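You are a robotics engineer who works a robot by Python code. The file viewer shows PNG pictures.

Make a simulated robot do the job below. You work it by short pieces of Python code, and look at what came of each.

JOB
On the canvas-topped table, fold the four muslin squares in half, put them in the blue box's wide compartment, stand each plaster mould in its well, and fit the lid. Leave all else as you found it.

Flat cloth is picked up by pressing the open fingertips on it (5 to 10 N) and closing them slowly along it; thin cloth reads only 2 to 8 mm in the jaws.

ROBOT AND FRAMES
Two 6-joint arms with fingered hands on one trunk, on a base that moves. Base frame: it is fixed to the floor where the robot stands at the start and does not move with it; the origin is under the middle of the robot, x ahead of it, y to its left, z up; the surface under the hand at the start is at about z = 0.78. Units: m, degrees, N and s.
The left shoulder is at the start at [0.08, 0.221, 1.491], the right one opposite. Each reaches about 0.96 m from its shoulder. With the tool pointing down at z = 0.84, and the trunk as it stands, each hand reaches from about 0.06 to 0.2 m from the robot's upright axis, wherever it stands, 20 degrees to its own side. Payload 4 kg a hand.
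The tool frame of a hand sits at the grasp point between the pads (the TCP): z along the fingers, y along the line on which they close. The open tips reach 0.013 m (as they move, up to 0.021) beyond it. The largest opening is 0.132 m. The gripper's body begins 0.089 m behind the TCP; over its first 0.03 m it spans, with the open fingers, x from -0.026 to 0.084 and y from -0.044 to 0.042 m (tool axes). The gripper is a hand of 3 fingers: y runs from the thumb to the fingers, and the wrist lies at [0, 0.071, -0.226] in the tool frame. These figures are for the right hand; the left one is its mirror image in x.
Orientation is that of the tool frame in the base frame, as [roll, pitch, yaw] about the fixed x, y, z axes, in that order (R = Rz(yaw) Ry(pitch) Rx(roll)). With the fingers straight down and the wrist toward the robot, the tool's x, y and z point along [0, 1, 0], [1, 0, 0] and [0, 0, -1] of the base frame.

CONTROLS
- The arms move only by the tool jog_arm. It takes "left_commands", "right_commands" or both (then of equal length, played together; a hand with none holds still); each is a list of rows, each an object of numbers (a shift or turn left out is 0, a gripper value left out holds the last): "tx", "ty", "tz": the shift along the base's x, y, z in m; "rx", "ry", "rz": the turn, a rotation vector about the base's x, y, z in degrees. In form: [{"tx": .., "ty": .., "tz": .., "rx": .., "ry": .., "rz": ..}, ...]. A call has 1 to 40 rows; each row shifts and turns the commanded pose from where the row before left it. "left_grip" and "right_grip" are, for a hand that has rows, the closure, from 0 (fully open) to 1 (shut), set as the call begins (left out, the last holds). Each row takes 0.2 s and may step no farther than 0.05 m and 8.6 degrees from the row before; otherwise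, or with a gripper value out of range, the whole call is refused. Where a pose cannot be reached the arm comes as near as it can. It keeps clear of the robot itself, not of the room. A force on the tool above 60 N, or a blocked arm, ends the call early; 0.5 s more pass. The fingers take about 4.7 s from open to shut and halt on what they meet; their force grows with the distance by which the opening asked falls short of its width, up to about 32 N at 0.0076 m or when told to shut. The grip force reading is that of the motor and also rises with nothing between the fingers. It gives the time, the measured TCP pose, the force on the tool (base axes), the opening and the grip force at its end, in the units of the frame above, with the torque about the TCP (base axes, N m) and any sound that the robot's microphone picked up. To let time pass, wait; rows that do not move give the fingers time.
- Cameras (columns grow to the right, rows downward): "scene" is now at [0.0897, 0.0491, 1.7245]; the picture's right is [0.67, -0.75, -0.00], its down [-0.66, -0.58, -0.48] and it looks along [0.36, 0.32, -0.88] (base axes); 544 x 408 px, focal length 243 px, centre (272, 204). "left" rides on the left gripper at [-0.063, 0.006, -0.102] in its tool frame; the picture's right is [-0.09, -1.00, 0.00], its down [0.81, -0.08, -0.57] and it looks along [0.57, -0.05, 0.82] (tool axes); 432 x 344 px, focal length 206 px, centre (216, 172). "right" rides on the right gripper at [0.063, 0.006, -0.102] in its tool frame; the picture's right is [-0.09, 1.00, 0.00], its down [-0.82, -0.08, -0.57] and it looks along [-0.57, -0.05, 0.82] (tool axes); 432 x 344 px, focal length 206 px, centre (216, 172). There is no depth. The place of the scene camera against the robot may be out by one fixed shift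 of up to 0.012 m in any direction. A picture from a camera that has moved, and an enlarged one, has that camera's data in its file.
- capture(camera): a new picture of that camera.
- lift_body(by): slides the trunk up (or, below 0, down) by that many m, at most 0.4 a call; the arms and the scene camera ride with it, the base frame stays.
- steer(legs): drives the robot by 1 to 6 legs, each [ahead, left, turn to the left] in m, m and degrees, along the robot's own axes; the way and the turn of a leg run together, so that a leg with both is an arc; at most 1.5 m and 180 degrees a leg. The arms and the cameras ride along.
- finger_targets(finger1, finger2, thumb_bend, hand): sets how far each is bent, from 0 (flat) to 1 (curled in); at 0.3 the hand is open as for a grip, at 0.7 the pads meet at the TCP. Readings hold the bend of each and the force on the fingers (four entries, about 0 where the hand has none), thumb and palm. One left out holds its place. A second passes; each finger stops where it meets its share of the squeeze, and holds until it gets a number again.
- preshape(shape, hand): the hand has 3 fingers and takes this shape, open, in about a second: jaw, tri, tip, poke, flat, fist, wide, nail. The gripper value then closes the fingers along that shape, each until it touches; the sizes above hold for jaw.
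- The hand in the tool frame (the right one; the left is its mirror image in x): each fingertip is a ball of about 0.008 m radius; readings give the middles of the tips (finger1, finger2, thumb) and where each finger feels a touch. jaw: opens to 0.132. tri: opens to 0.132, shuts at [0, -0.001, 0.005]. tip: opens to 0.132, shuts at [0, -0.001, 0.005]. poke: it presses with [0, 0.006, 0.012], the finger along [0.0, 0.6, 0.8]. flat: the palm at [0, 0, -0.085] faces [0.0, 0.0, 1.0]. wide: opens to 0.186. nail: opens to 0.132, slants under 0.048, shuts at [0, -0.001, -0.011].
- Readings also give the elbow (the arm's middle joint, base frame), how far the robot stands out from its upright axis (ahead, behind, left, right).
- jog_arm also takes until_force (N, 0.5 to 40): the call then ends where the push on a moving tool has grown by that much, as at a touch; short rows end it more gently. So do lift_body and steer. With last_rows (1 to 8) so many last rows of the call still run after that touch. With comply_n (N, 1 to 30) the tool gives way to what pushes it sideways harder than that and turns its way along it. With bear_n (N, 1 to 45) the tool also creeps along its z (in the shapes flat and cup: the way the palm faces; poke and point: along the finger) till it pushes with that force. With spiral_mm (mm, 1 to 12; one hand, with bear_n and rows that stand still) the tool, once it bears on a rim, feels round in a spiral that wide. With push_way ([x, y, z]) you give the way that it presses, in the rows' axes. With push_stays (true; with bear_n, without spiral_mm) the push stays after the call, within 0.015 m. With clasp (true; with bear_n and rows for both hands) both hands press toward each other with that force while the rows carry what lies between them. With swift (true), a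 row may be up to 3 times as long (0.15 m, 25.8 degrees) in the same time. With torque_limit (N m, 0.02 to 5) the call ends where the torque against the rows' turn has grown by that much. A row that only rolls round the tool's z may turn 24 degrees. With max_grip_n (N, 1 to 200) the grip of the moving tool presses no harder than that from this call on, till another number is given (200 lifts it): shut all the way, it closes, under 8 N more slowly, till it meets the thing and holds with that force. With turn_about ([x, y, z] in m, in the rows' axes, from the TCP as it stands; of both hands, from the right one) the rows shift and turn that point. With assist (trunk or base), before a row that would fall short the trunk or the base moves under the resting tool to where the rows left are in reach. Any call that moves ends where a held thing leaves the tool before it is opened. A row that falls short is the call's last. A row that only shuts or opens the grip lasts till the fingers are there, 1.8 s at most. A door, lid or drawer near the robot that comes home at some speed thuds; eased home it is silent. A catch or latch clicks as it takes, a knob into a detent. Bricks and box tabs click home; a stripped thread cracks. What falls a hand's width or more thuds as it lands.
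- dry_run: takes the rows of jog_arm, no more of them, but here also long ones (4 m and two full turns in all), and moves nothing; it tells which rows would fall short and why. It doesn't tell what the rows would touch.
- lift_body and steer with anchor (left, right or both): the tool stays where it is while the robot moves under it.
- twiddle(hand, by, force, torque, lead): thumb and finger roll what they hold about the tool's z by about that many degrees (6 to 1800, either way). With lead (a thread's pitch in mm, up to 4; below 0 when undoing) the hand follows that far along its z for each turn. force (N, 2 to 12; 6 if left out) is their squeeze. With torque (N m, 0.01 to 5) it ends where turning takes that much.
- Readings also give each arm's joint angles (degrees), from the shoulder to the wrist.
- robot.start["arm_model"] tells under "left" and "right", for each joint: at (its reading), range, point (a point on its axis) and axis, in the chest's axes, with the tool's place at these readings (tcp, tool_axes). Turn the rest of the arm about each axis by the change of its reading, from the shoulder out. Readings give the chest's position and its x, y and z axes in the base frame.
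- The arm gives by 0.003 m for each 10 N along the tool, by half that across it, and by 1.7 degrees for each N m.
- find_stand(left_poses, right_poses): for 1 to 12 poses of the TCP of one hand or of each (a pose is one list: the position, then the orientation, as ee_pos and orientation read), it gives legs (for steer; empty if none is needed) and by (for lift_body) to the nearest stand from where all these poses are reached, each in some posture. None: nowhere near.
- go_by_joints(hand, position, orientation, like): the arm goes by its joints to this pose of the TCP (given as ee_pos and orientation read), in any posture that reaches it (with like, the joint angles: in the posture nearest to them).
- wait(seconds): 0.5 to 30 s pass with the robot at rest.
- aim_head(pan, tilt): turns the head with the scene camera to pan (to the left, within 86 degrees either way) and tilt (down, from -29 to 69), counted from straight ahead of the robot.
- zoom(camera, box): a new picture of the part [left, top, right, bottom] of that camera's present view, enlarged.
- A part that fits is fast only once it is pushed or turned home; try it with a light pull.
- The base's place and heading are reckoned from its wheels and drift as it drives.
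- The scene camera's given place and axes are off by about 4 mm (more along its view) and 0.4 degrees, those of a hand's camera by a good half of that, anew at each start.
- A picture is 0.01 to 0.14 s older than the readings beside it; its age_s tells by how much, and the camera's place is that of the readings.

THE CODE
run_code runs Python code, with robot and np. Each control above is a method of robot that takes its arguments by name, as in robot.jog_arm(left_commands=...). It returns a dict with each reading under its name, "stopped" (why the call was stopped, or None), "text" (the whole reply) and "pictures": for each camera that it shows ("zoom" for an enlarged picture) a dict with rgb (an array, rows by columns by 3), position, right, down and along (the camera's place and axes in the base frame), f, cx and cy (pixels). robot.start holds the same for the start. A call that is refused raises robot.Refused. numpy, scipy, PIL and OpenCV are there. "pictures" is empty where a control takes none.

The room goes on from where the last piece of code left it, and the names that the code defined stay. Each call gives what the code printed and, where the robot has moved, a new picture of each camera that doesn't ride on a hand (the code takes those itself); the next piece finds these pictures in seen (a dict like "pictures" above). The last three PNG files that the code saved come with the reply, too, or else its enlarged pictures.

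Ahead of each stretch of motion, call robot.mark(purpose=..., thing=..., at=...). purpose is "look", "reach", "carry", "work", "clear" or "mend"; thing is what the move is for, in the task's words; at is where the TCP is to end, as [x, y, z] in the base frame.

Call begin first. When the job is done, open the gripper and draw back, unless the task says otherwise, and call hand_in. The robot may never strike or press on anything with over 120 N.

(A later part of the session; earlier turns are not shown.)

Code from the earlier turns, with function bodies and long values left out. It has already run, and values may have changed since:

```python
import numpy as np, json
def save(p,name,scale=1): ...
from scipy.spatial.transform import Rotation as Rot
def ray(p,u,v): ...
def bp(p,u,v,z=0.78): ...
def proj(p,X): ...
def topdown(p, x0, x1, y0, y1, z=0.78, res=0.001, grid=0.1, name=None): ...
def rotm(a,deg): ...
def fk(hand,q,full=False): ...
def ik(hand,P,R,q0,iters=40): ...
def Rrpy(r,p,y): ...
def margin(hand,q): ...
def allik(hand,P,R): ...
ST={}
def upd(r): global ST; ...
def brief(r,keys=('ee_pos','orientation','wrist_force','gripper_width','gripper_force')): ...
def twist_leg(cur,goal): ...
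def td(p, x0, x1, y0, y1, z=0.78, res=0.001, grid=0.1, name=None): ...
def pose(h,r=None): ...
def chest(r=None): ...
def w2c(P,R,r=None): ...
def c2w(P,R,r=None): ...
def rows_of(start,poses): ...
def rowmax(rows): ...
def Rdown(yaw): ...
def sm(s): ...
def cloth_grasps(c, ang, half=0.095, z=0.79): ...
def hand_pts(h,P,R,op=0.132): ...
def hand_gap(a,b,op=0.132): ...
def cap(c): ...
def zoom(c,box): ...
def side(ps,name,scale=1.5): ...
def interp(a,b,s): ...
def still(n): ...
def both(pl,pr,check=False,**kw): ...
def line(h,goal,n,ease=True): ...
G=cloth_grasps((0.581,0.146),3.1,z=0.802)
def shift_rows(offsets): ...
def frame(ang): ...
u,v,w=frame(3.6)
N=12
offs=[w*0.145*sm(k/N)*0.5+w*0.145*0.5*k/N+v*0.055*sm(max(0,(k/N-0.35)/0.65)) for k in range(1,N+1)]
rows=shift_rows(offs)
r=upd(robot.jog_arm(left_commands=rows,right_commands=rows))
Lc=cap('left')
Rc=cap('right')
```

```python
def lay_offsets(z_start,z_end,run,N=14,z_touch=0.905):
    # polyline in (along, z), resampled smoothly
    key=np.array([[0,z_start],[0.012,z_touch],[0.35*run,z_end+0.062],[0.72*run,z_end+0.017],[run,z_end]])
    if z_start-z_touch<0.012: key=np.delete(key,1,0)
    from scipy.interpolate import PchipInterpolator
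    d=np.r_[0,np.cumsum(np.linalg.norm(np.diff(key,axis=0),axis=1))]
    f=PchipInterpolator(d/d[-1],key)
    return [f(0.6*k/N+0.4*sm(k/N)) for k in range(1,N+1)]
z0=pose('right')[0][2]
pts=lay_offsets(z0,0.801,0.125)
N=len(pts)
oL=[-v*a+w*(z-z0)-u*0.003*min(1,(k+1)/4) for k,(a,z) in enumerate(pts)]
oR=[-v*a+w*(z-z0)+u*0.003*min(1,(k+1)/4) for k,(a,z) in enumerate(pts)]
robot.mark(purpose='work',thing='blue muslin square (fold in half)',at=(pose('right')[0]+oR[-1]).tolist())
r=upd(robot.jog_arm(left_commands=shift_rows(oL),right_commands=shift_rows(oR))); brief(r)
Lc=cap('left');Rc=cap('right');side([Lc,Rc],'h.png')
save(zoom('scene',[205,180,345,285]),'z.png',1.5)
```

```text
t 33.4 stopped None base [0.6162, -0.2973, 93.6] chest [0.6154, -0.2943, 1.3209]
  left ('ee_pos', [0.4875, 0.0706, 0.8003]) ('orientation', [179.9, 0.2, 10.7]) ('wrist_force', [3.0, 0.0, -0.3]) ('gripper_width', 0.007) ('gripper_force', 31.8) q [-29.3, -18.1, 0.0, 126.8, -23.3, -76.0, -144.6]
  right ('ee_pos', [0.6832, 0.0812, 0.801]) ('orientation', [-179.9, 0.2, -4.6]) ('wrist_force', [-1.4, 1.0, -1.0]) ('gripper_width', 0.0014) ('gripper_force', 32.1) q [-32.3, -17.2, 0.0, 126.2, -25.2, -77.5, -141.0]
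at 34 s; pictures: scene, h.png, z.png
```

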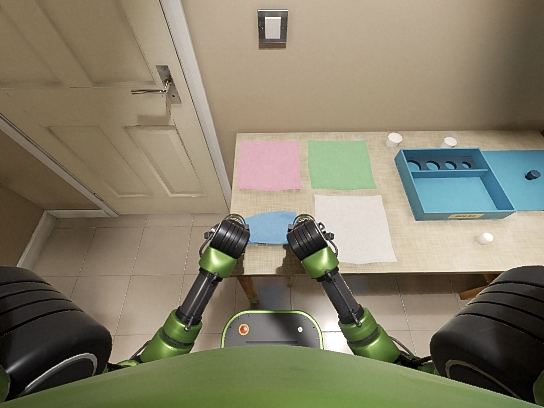

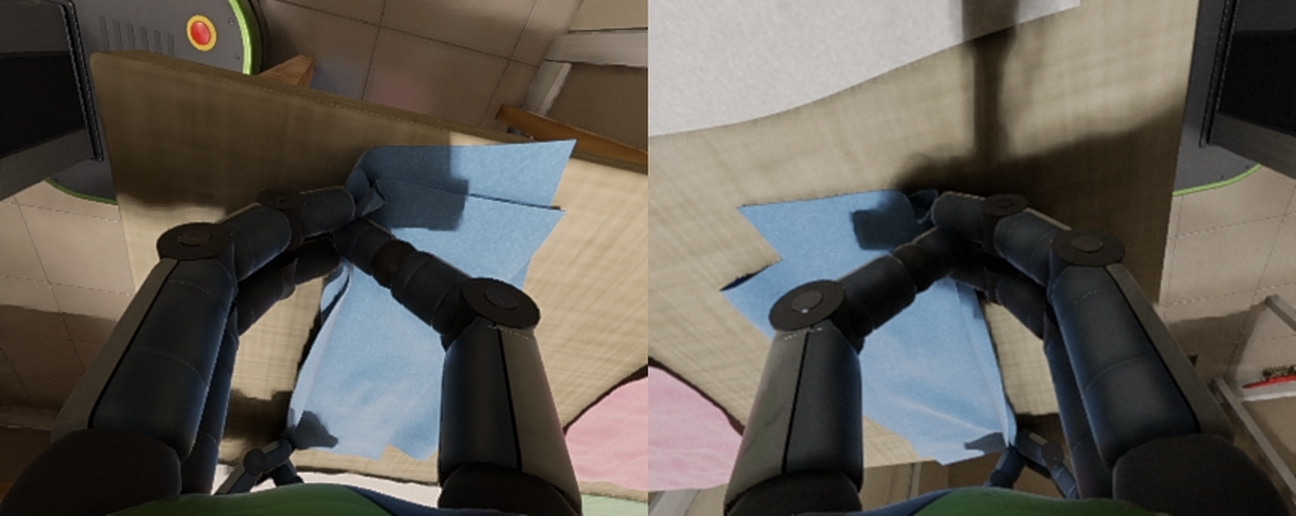

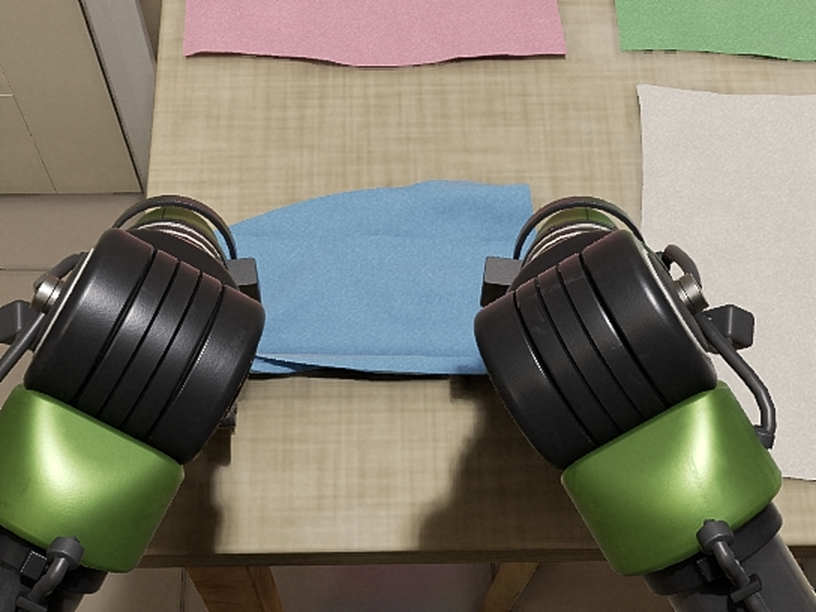

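```python
def fix(p,r=None):
    # scene camera bias: 14 mm too far along the robot's heading
    q=dict(p); th=np.radians((r or ST)['robot x, y, heading'][2])
    q['position']=np.array(p['position'])-0.014*np.array([np.cos(th),np.sin(th),0]); return q
a=td(Lc,0.4,0.76,0.0,0.26,res=0.0006,grid=0.05,z=0.783); b=td(Rc,0.4,0.76,0.0,0.26,res=0.0006,grid=0.05,z=0.783)
side([a,b],'h.png',1.1)
td(fix(zoom('scene',[205,180,345,285])),0.4,0.76,0.0,0.26,res=0.0004,grid=0.05,z=0.783,name='t.png');
```

```text
at 34 s; pictures: h.png, t.png
```

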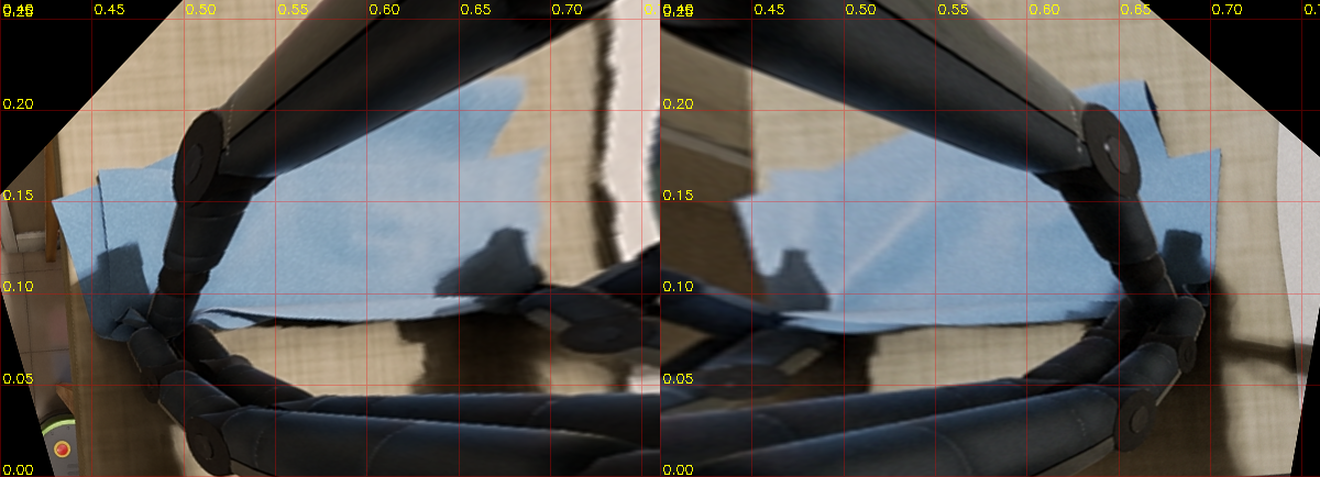

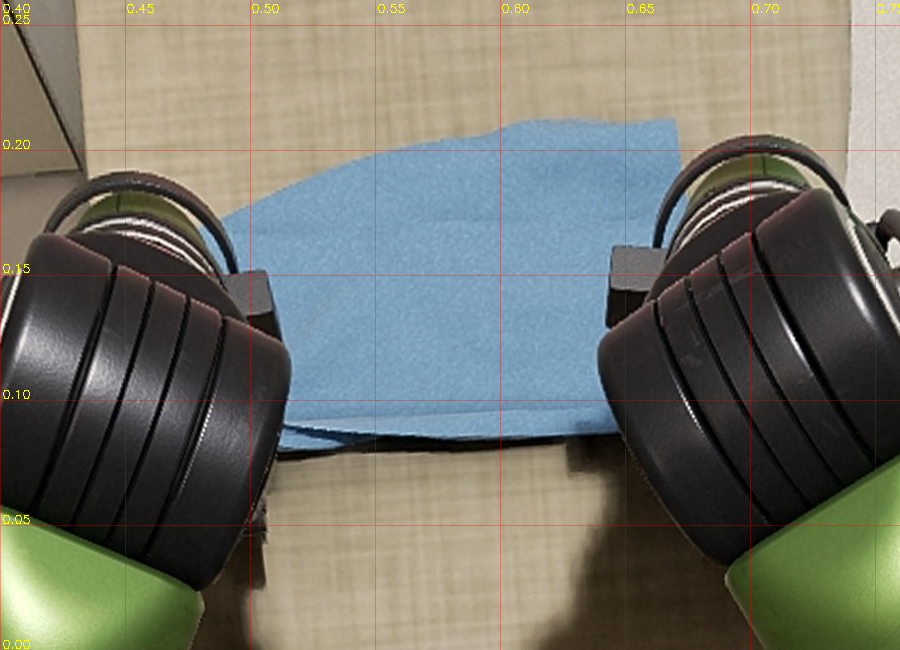

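```python
robot.mark(purpose='clear',thing='blue muslin square',at=(pose('right')[0]+[0,0,0.07]).tolist())
r=upd(robot.jog_arm(left_commands=still(1),right_commands=still(1),left_grip=0.80,right_grip=0.80)); brief(r)
Lc=cap('left');Rc=cap('right');side([Lc,Rc],'h0.png')
rows=shift_rows([w*z for z in (0.008,0.022,0.042,0.06,0.07)])
r=upd(robot.jog_arm(left_commands=rows,right_commands=rows)); brief(r)
Lc=cap('left');Rc=cap('right');side([Lc,Rc],'h.png')
a=td(Lc,0.4,0.76,0.0,0.26,res=0.0006,grid=0.05,z=0.783); b=td(Rc,0.4,0.76,0.0,0.26,res=0.0006,grid=0.05,z=0.783)
side([a,b],'h2.png',1.1)
```

```text
t 35.2 stopped None base [0.6162, -0.2973, 93.6] chest [0.6154, -0.2945, 1.3209]
  left ('ee_pos', [0.4868, 0.0703, 0.8001]) ('orientation', [179.8, 0.3, 10.7]) ('wrist_force', [2.0, -0.6, -0.6]) ('gripper_width', 0.0274) ('gripper_force', 0.0) q [-29.2, -18.2, 0.0, 126.8, -23.3, -76.0, -144.7]
  right ('ee_pos', [0.6833, 0.0813, 0.8011]) ('orientation', [-179.9, 0.2, -4.6]) ('wrist_force', [0.2, 1.0, -0.9]) ('gripper_width', 0.0276) ('gripper_force', 0.1) q [-32.2, -17.2, 0.0, 126.2, -25.2, -77.5, -141.0]
t 37.0 stopped None base [0.6162, -0.2973, 93.6] chest [0.6154, -0.2944, 1.3209]
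  left ('ee_pos', [0.4874, 0.0702, 0.8703]) ('orientation', [179.8, 0.2, 10.7]) ('wrist_force', [1.2, -0.1, -0.9]) ('gripper_width', 0.0274) ('gripper_force', 0.1) q [-29.4, -14.2, 0.0, 136.1, -22.6, -88.2, -149.7]
  right ('ee_pos', [0.6832, 0.0818, 0.8707]) ('orientation', [-179.9, 0.2, -4.6]) ('wrist_force', [-0.5, 0.2, -0.6]) ('gripper_width', 0.0276) ('gripper_force', 0.1) q [-32.2, -13.2, 0.0, 135.2, -24.5, -89.3, -146.6]
at 37 s; pictures: scene, h0.png, h.png, h2.png
```

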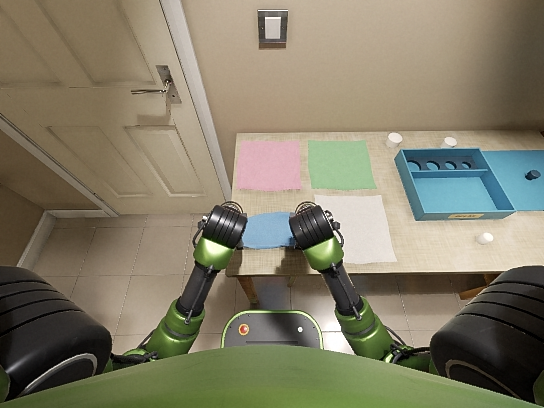

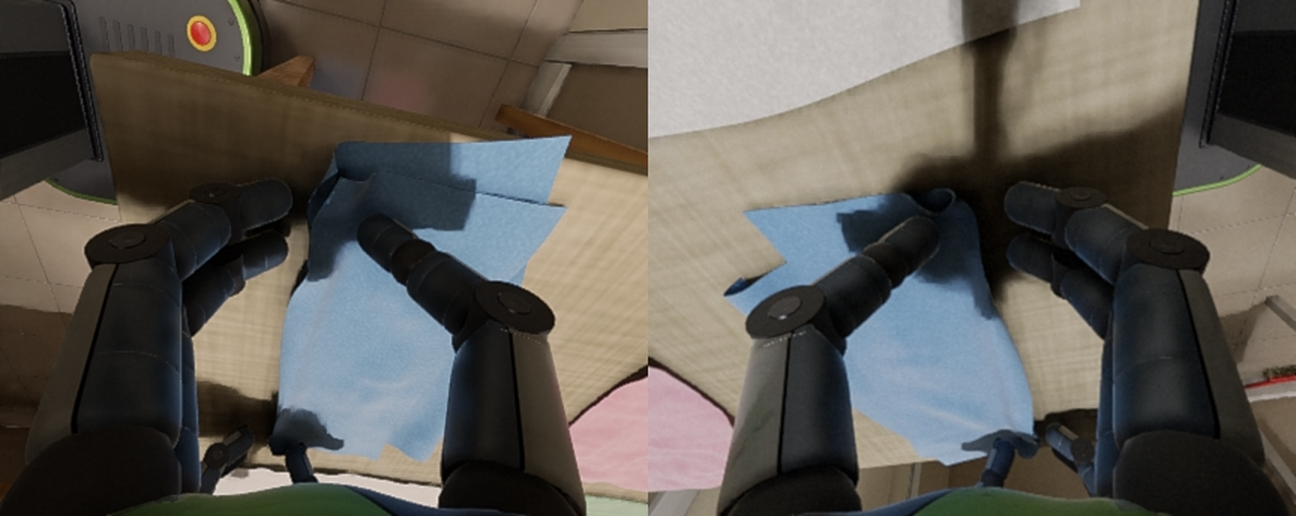

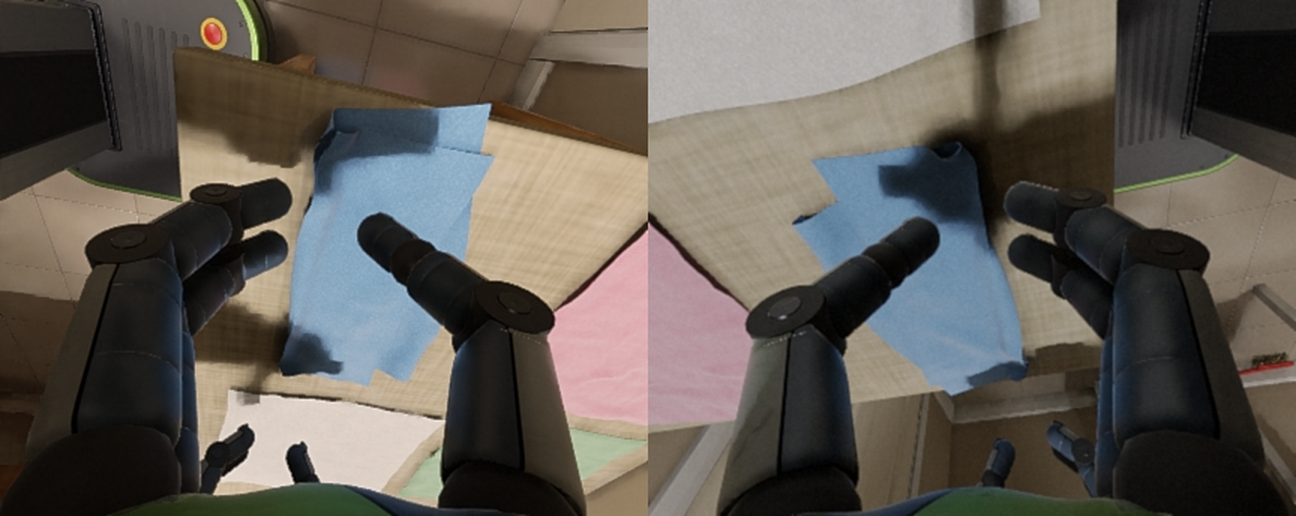

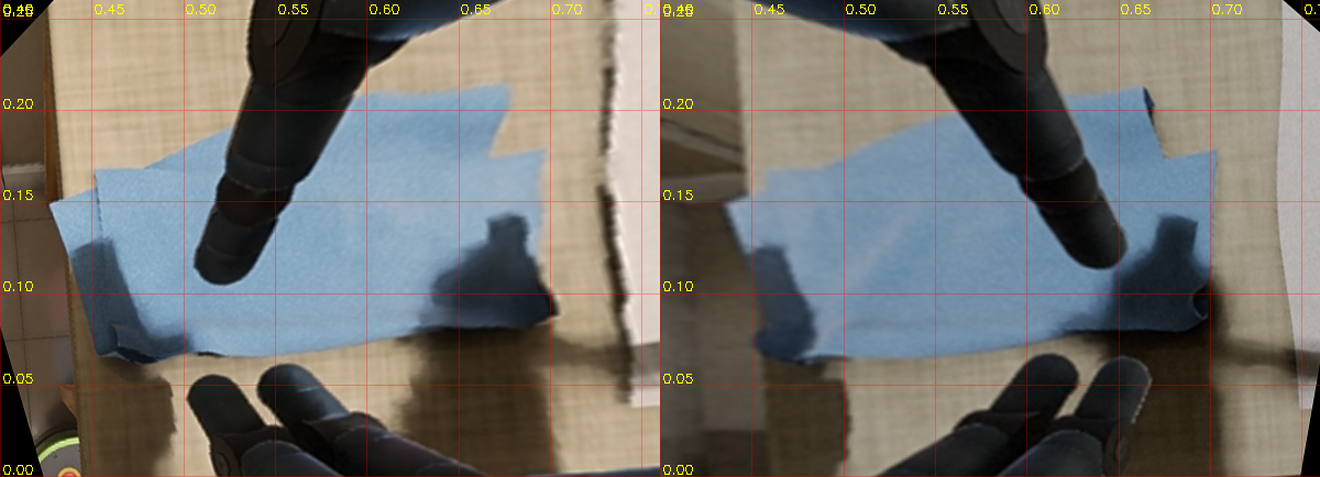

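```python
def arc_path(h,goal,n,zhi=None):
    a=pose(h); out=[]
    zhi=zhi or max(a[0][2],goal[0][2])
    for k in range(1,n+1):
        s=k/n
        sh=sm(min(1,s/0.85))
        P,R=interp(a,goal,sh)
        # height: up to zhi early, down late
        up=sm(min(1,s/0.3)); dn=sm(max(0,(s-0.55)/0.45))
        P[2]=a[0][2]+(zhi-a[0][2])*up+(goal[0][2]-zhi)*dn
        out.append((P,R))
    return out
def pinch(bear=7):
    r=upd(robot.jog_arm(left_commands=still(4),right_commands=still(4),bear_n=bear)); brief(r)
    r=upd(robot.jog_arm(left_commands=still(2),right_commands=still(2),bear_n=bear,left_grip=1,right_grip=1)); brief(r)
    print(r['left_fingertips'],r['right_fingertips'])
    return r
def hands(name='h.png'):
    global Lc,Rc
    Lc=cap('left');Rc=cap('right');side([Lc,Rc],name)
def hands_td(x0,x1,y0,y1,name='h2.png',z=0.783,res=0.0006):
    side([td(Lc,x0,x1,y0,y1,res=res,grid=0.05,z=z),td(Rc,x0,x1,y0,y1,res=res,grid=0.05,z=z)],name,1.1)
G=cloth_grasps((0.560,0.4285),3.6,z=0.799)
robot.mark(purpose='reach',thing='pink muslin square',at=G['right'][0].tolist())
r=both(arc_path('left',G['left'],16),arc_path('right',G['right'],16),check=True,left_grip=0.84,right_grip=0.84); brief(r)
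hands('h0.png'); L1,R1=Lc,Rc
hands_td(0.39,0.75,0.27,0.6,'h1.png')
pinch()
hands()
```

```text
t 41.3 stopped None base [0.6162, -0.2973, 93.6] chest [0.6151, -0.2909, 1.3209]
  left ('ee_pos', [0.4649, 0.4231, 0.7984]) ('orientation', [-179.8, 0.2, 11.7]) ('wrist_force', [1.0, -0.3, -0.1]) ('gripper_width', 0.0208) ('gripper_force', 0.0) q [-12.4, 34.2, 0.0, 61.2, -15.7, -57.9, -155.6]
  right ('ee_pos', [0.6556, 0.4353, 0.7994]) ('orientation', [179.8, 0.1, -4.6]) ('wrist_force', [-0.1, 0.4, 0.0]) ('gripper_width', 0.0211) ('gripper_force', 0.1) q [-14.2, 35.4, 0.0, 59.3, -16.7, -57.9, -153.4]
t 42.4 stopped None base [0.6162, -0.2973, 93.6] chest [0.6154, -0.2941, 1.3213]
  left ('ee_pos', [0.465, 0.4229, 0.7952]) ('orientation', [-179.8, 0.2, 11.6]) ('wrist_force', [0.4, -2.0, 7.5]) ('gripper_width', 0.0214) ('gripper_force', 0.1) q [-12.3, 34.6, 0.0, 59.6, -15.8, -56.8, -155.4]
  right ('ee_pos', [0.6555, 0.4349, 0.7944]) ('orientation', [-179.9, 0.2, -4.7]) ('wrist_force', [1.1, -1.3, 9.4]) ('gripper_width', 0.022) ('gripper_force', 0.1) q [-14.2, 35.7, 0.0, 57.6, -16.9, -56.5, -152.9]
t 45.0 stopped None base [0.6162, -0.2973, 93.6] chest [0.6154, -0.2934, 1.321]
  left ('ee_pos', [0.4659, 0.4236, 0.7949]) ('orientation', [-179.6, 0.2, 11.7]) ('wrist_force', [3.4, -1.3, 6.3]) ('gripper_width', 0.0) ('gripper_force', 32.5) q [-12.4, 34.5, 0.0, 59.8, -16.0, -56.7, -155.2]
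  right ('ee_pos', [0.6545, 0.4346, 0.7941]) ('orientation', [-180.0, 0.4, -4.6]) ('wrist_force', [-1.5, -1.7, 7.3]) ('gripper_width', 0.0) ('gripper_force', 31.9) q [-14.2, 35.6, 0.0, 57.8, -16.6, -56.6, -153.0]
[[-0.0124, 0.0067, 0.0046], [0.0114, 0.0028, 0.0037], [-0.0002, 0.0018, -0.0002]] [[0.0128, 0.0061, 0.0036], [-0.0126, 0.0055, 0.0047], [0.0, -0.0019, 0.0018]]
at 45 s; pictures: scene, h0.png, h1.png, h.png
```

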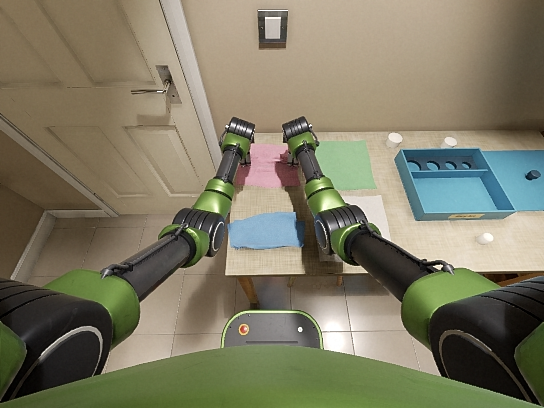

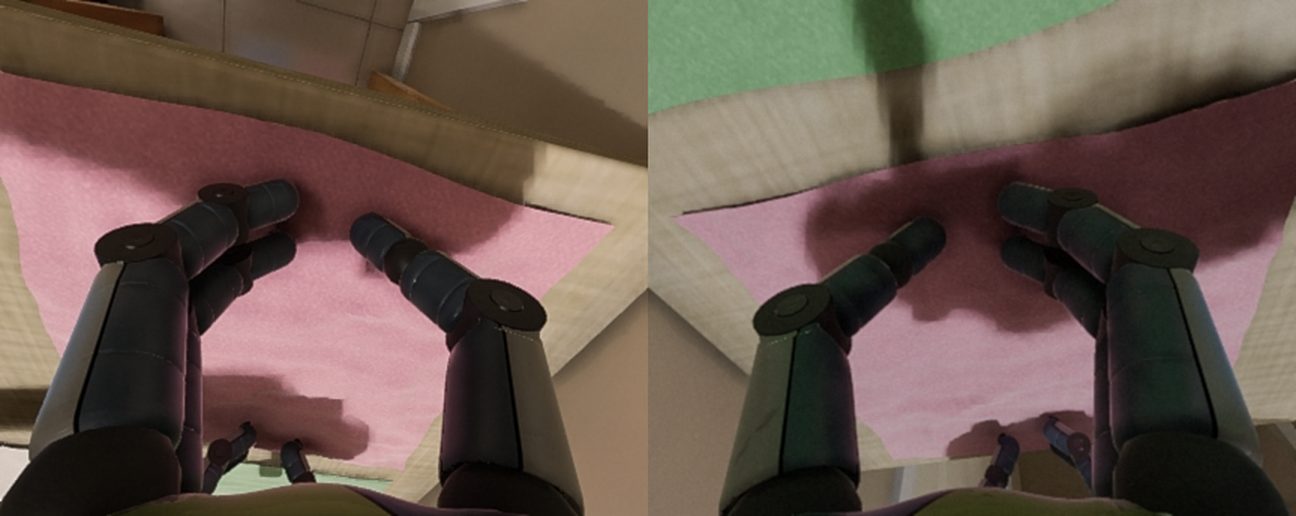

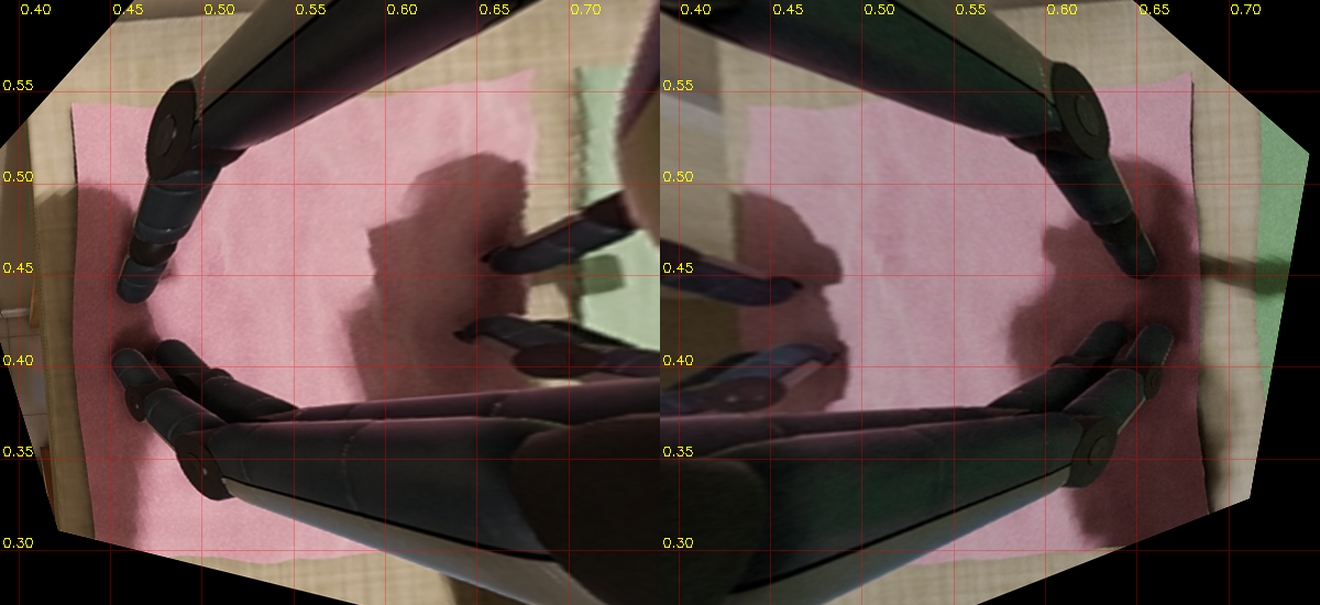

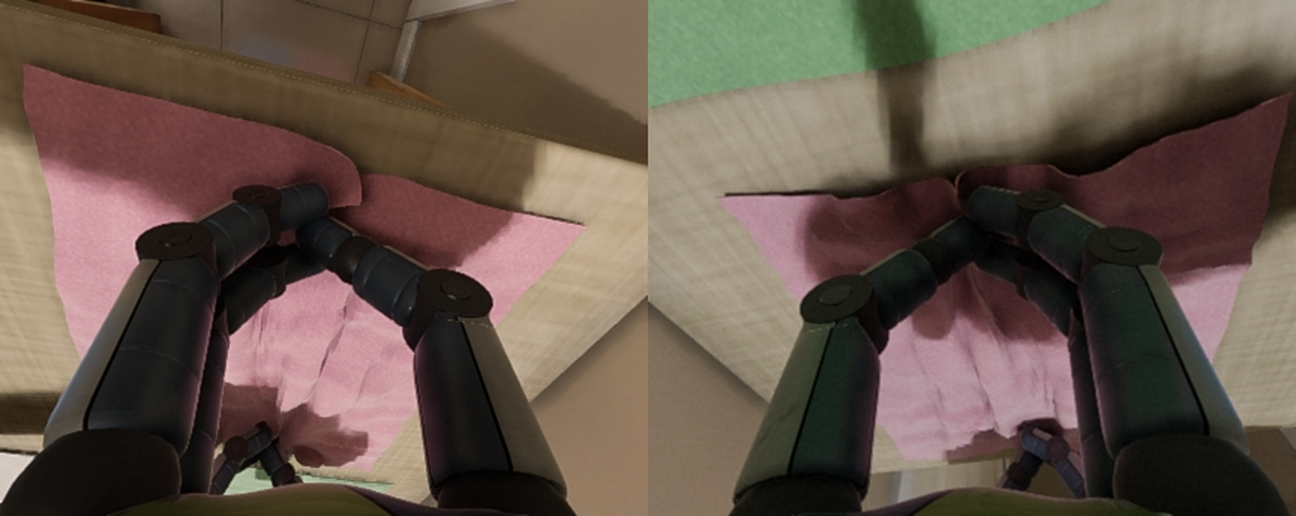

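```python
robot.mark(purpose='work',thing='pink muslin square (fold in half)',at=(pose('right')[0]+[0,0,0.14]).tolist())
rows=shift_rows([w*z for z in (0.005,0.012,0.022,0.034)])
r=upd(robot.jog_arm(left_commands=rows,right_commands=rows)); brief(r)
hands()
```

```text
t 46.2 stopped None base [0.6162, -0.2972, 93.6] chest [0.6151, -0.2909, 1.3209]
  left ('ee_pos', [0.4651, 0.4233, 0.8244]) ('orientation', [-179.8, 0.2, 11.7]) ('wrist_force', [0.4, -0.6, -0.6]) ('gripper_width', 0.0) ('gripper_force', 32.1) q [-12.4, 34.3, 0.0, 65.4, -15.1, -62.0, -156.9]
  right ('ee_pos', [0.6553, 0.4351, 0.8243]) ('orientation', [179.8, 0.1, -4.7]) ('wrist_force', [-0.4, -0.1, -1.0]) ('gripper_width', 0.0) ('gripper_force', 31.9) q [-14.3, 35.4, 0.0, 63.5, -16.0, -61.9, -154.7]
at 46 s; pictures: scene, h.png
```

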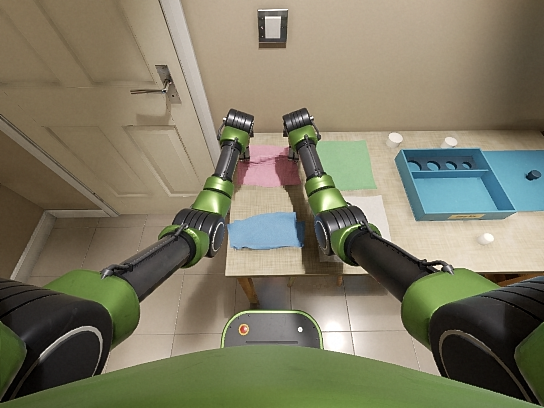

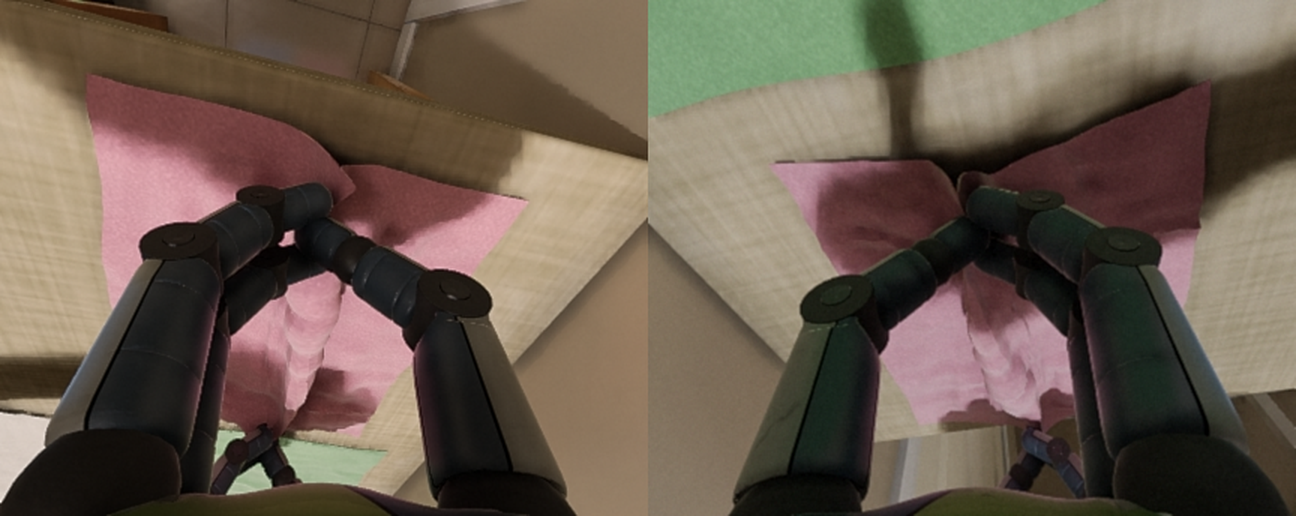

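```python
N=9
rows=shift_rows([w*0.112*(0.5*sm(k/N)+0.5*k/N) for k in range(1,N+1)])
r=upd(robot.jog_arm(left_commands=rows,right_commands=rows)); brief(r)
hands()
save(zoom('scene',[215,120,335,210]),'z.png',1.5)
```

```text
t 48.6 stopped None base [0.6162, -0.2973, 93.6] chest [0.6151, -0.2908, 1.3209]
  left ('ee_pos', [0.465, 0.4227, 0.9369]) ('orientation', [-179.8, 0.2, 11.7]) ('wrist_force', [0.9, -0.3, -1.0]) ('gripper_width', 0.0) ('gripper_force', 31.7) q [-12.4, 38.0, 0.0, 78.0, -13.6, -77.8, -161.2]
  right ('ee_pos', [0.6554, 0.435, 0.9367]) ('orientation', [179.8, 0.1, -4.7]) ('wrist_force', [-0.3, 0.1, -1.0]) ('gripper_width', 0.0) ('gripper_force', 32.1) q [-14.3, 39.1, 0.0, 76.1, -14.4, -77.7, -159.2]
at 49 s; pictures: scene, h.png, z.png
```

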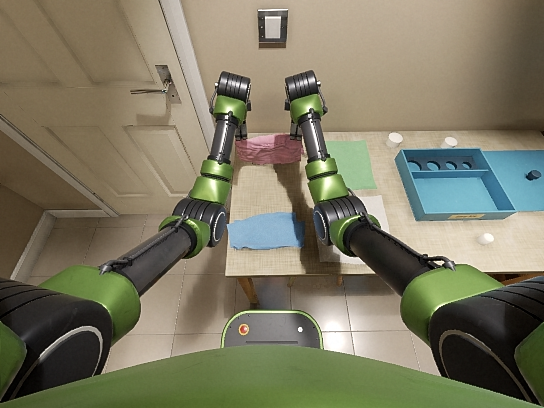

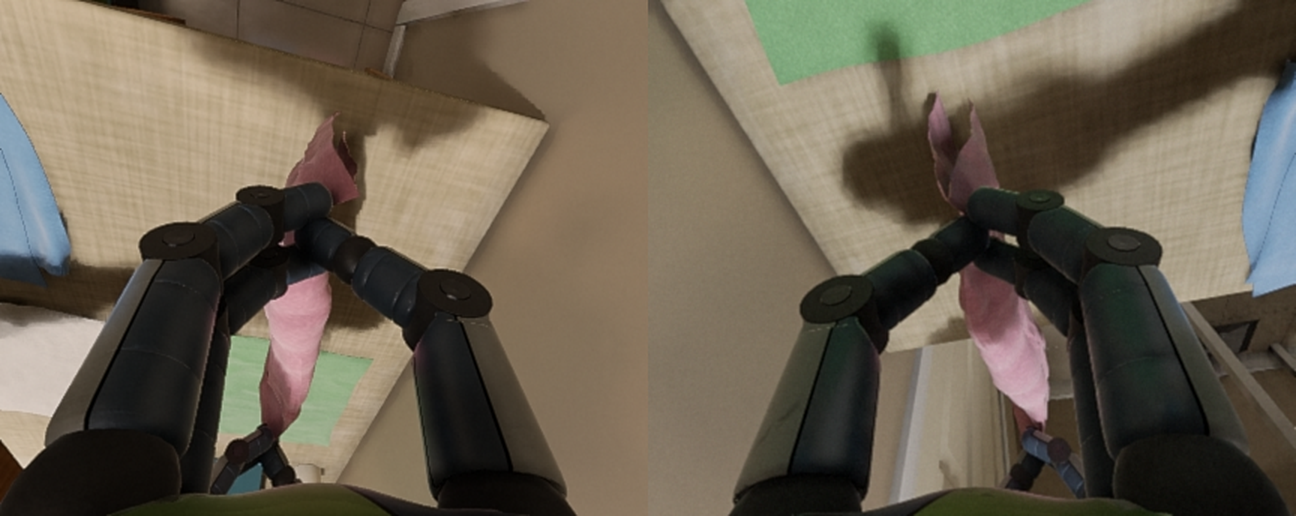

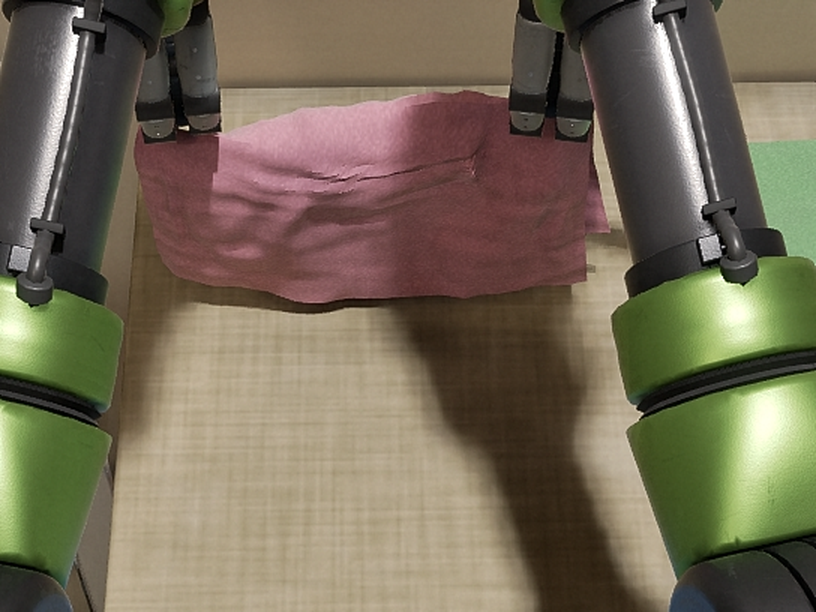

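```python
def lay(z_end=0.801,run=0.135,z_touch=0.922,spread=0.002,N=14,sign=-1,ang=3.6,thing='',purpose='work'):
    u,v,w=frame(ang)
    z0=0.5*(pose('right')[0][2]+pose('left')[0][2])
    key=np.array([[0,z0],[0.012,z_touch],[0.38*run,z_end+0.070],[0.74*run,z_end+0.020],[run,z_end]])
    if z0-z_touch<0.010: key=np.delete(key,1,0)
    from scipy.interpolate import PchipInterpolator
    d=np.r_[0,np.cumsum(np.linalg.norm(np.diff(key,axis=0),axis=1))]
    f=PchipInterpolator(d/d[-1],key)
    pts=[f(0.6*k/N+0.4*sm(k/N)) for k in range(1,N+1)]
    oL=[sign*v*a+w*(z-z0)-u*spread*min(1,(k+1)/4) for k,(a,z) in enumerate(pts)]
    oR=[sign*v*a+w*(z-z0)+u*spread*min(1,(k+1)/4) for k,(a,z) in enumerate(pts)]
    robot.mark(purpose=purpose,thing=thing,at=(pose('right')[0]+oR[-1]).tolist())
    r=upd(robot.jog_arm(left_commands=shift_rows(oL),right_commands=shift_rows(oR))); brief(r); return r
lay(thing='pink muslin square (fold in half)')
hands(); hands_td(0.39,0.75,0.24,0.5)
```

```text
t 52.8 stopped None base [0.6162, -0.2973, 93.6] chest [0.6152, -0.2923, 1.3209]
  left ('ee_pos', [0.4713, 0.2879, 0.8007]) ('orientation', [-179.8, 0.2, 11.7]) ('wrist_force', [0.8, 0.3, -0.4]) ('gripper_width', 0.0) ('gripper_force', 31.7) q [-15.7, 12.3, 0.0, 94.8, -16.4, -70.2, -155.7]
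  right ('ee_pos', [0.6656, 0.3001, 0.8005]) ('orientation', [179.9, 0.1, -4.6]) ('wrist_force', [-0.6, 0.4, -0.5]) ('gripper_width', 0.0) ('gripper_force', 32.0) q [-18.1, 13.4, 0.0, 93.4, -17.4, -70.7, -153.3]
at 53 s; pictures: scene, h.png, h2.png
```

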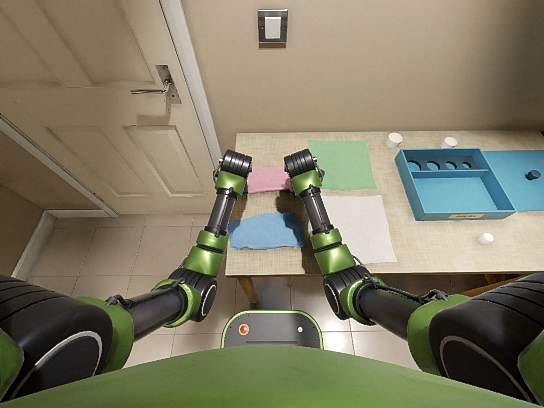

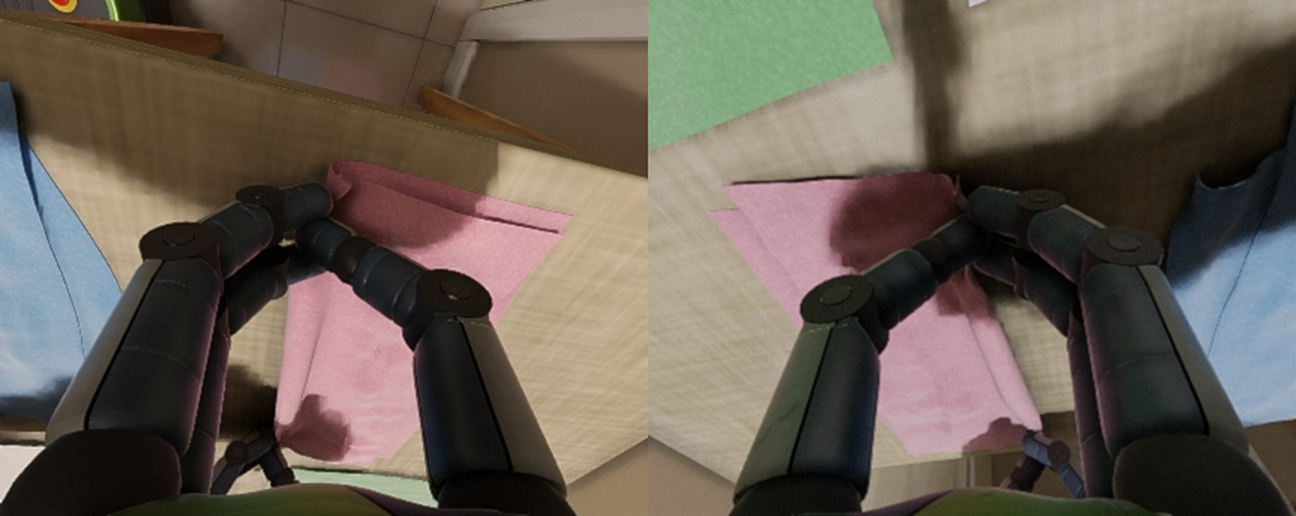

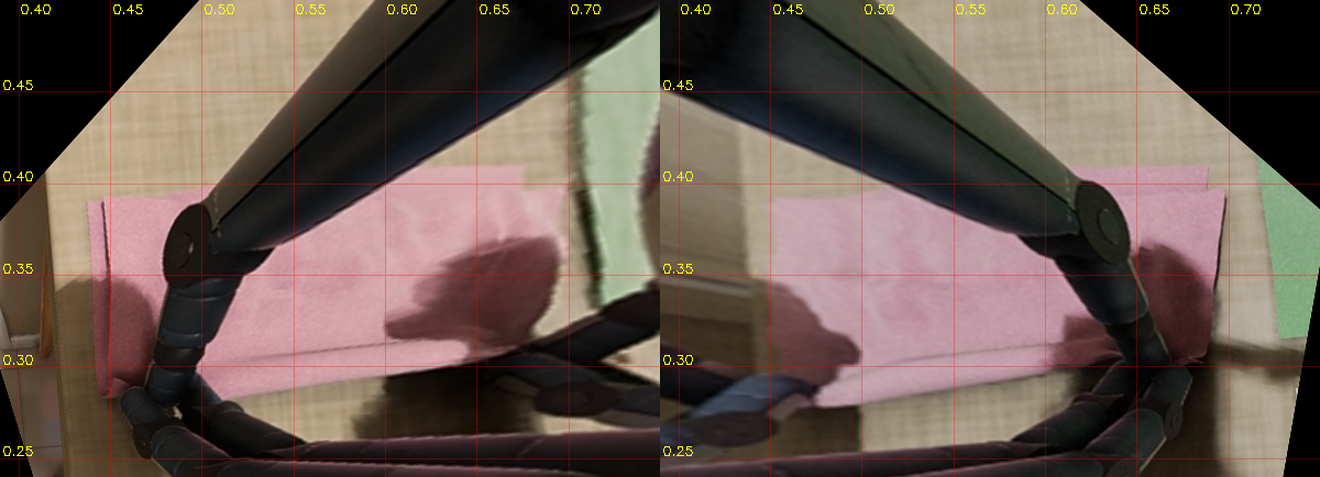

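```python
def release(thing,grip=0.84,up=0.07):
    robot.mark(purpose='clear',thing=thing,at=(pose('right')[0]+[0,0,up]).tolist())
    r=upd(robot.jog_arm(left_commands=still(1),right_commands=still(1),left_grip=grip,right_grip=grip))
    rows=shift_rows([np.array([0,0,z*up/0.07]) for z in (0.008,0.022,0.042,0.06,0.07)])
    r=upd(robot.jog_arm(left_commands=rows,right_commands=rows)); brief(r); return r
release('pink muslin square')
hands(); hands_td(0.39,0.75,0.24,0.5)
robot.mark(purpose='reach',thing='white muslin square',at=[0.964,0.177,0.799])
r=upd(robot.steer(legs=[[0.0,-0.287,0.0]])); brief(r); print(r['text'][-60:])
```

```text
t 55.4 stopped None base [0.6162, -0.2973, 93.6] chest [0.6152, -0.2923, 1.3209]
  left ('ee_pos', [0.471, 0.2875, 0.8708]) ('orientation', [-179.9, 0.2, 11.7]) ('wrist_force', [1.0, -0.2, -1.1]) ('gripper_width', 0.0215) ('gripper_force', 0.0) q [-15.7, 15.3, 0.0, 103.0, -15.5, -80.9, -158.9]
  right ('ee_pos', [0.6655, 0.2999, 0.871]) ('orientation', [179.9, 0.1, -4.7]) ('wrist_force', [-0.9, 0.1, -1.1]) ('gripper_width', 0.0214) ('gripper_force', 0.0) q [-18.2, 16.4, 0.0, 101.5, -16.6, -81.3, -156.6]
t 57.9 stopped None base [0.9009, -0.2774, 93.6] chest [0.9049, -0.2747, 1.3209]
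  left ('ee_pos', [0.7593, 0.3049, 0.871]) ('orientation', [-179.8, 0.3, 11.8]) ('wrist_force', [1.0, -0.8, -0.8]) ('gripper_width', 0.0215) ('gripper_force', 0.1) q [-15.7, 15.3, 0.0, 103.0, -15.6, -80.9, -158.9]
  right ('ee_pos', [0.9537, 0.3176, 0.8708]) ('orientation', [179.8, 0.2, -4.5]) ('wrist_force', [-0.5, 0.3, -0.5]) ('gripper_width', 0.0214) ('gripper_force', 0.2) q [-18.1, 16.4, 0.0, 101.5, -16.6, -81.2, -156.6]
 0.0008], [0.0007, 0.0026, 1.0]]
head pan, tilt: [0.0, 60.0]
at 58 s; pictures: scene, h.png, h2.png
```

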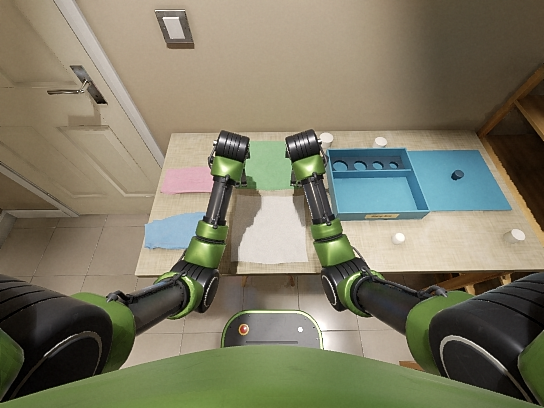

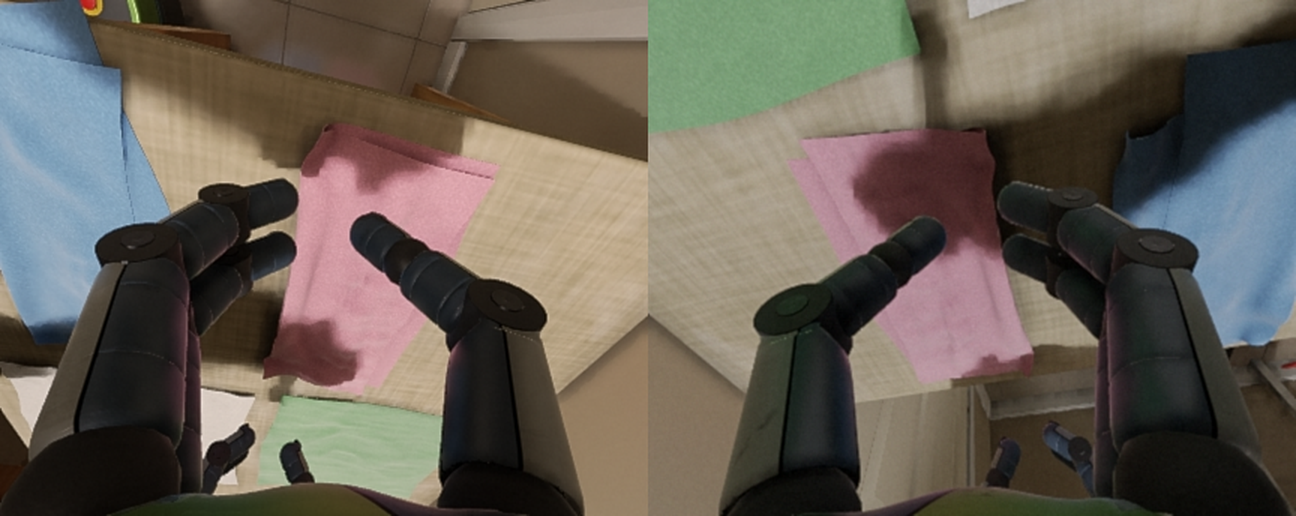

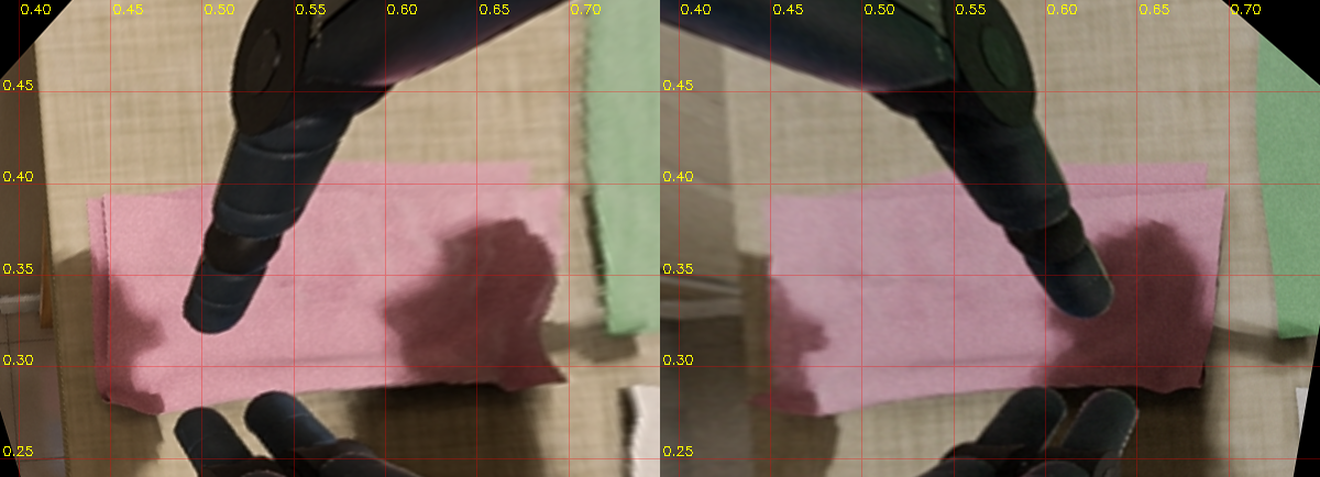

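```python
hands(); hands_td(0.68,1.04,0.0,0.62,res=0.0007)
Z9=fix(zoom('scene',[135,115,355,280])); td(Z9,0.38,1.12,-0.03,0.66,res=0.0008,grid=0.05,z=0.783,name='t.png');
```

```text
at 58 s; pictures: h.png, h2.png, t.png
```

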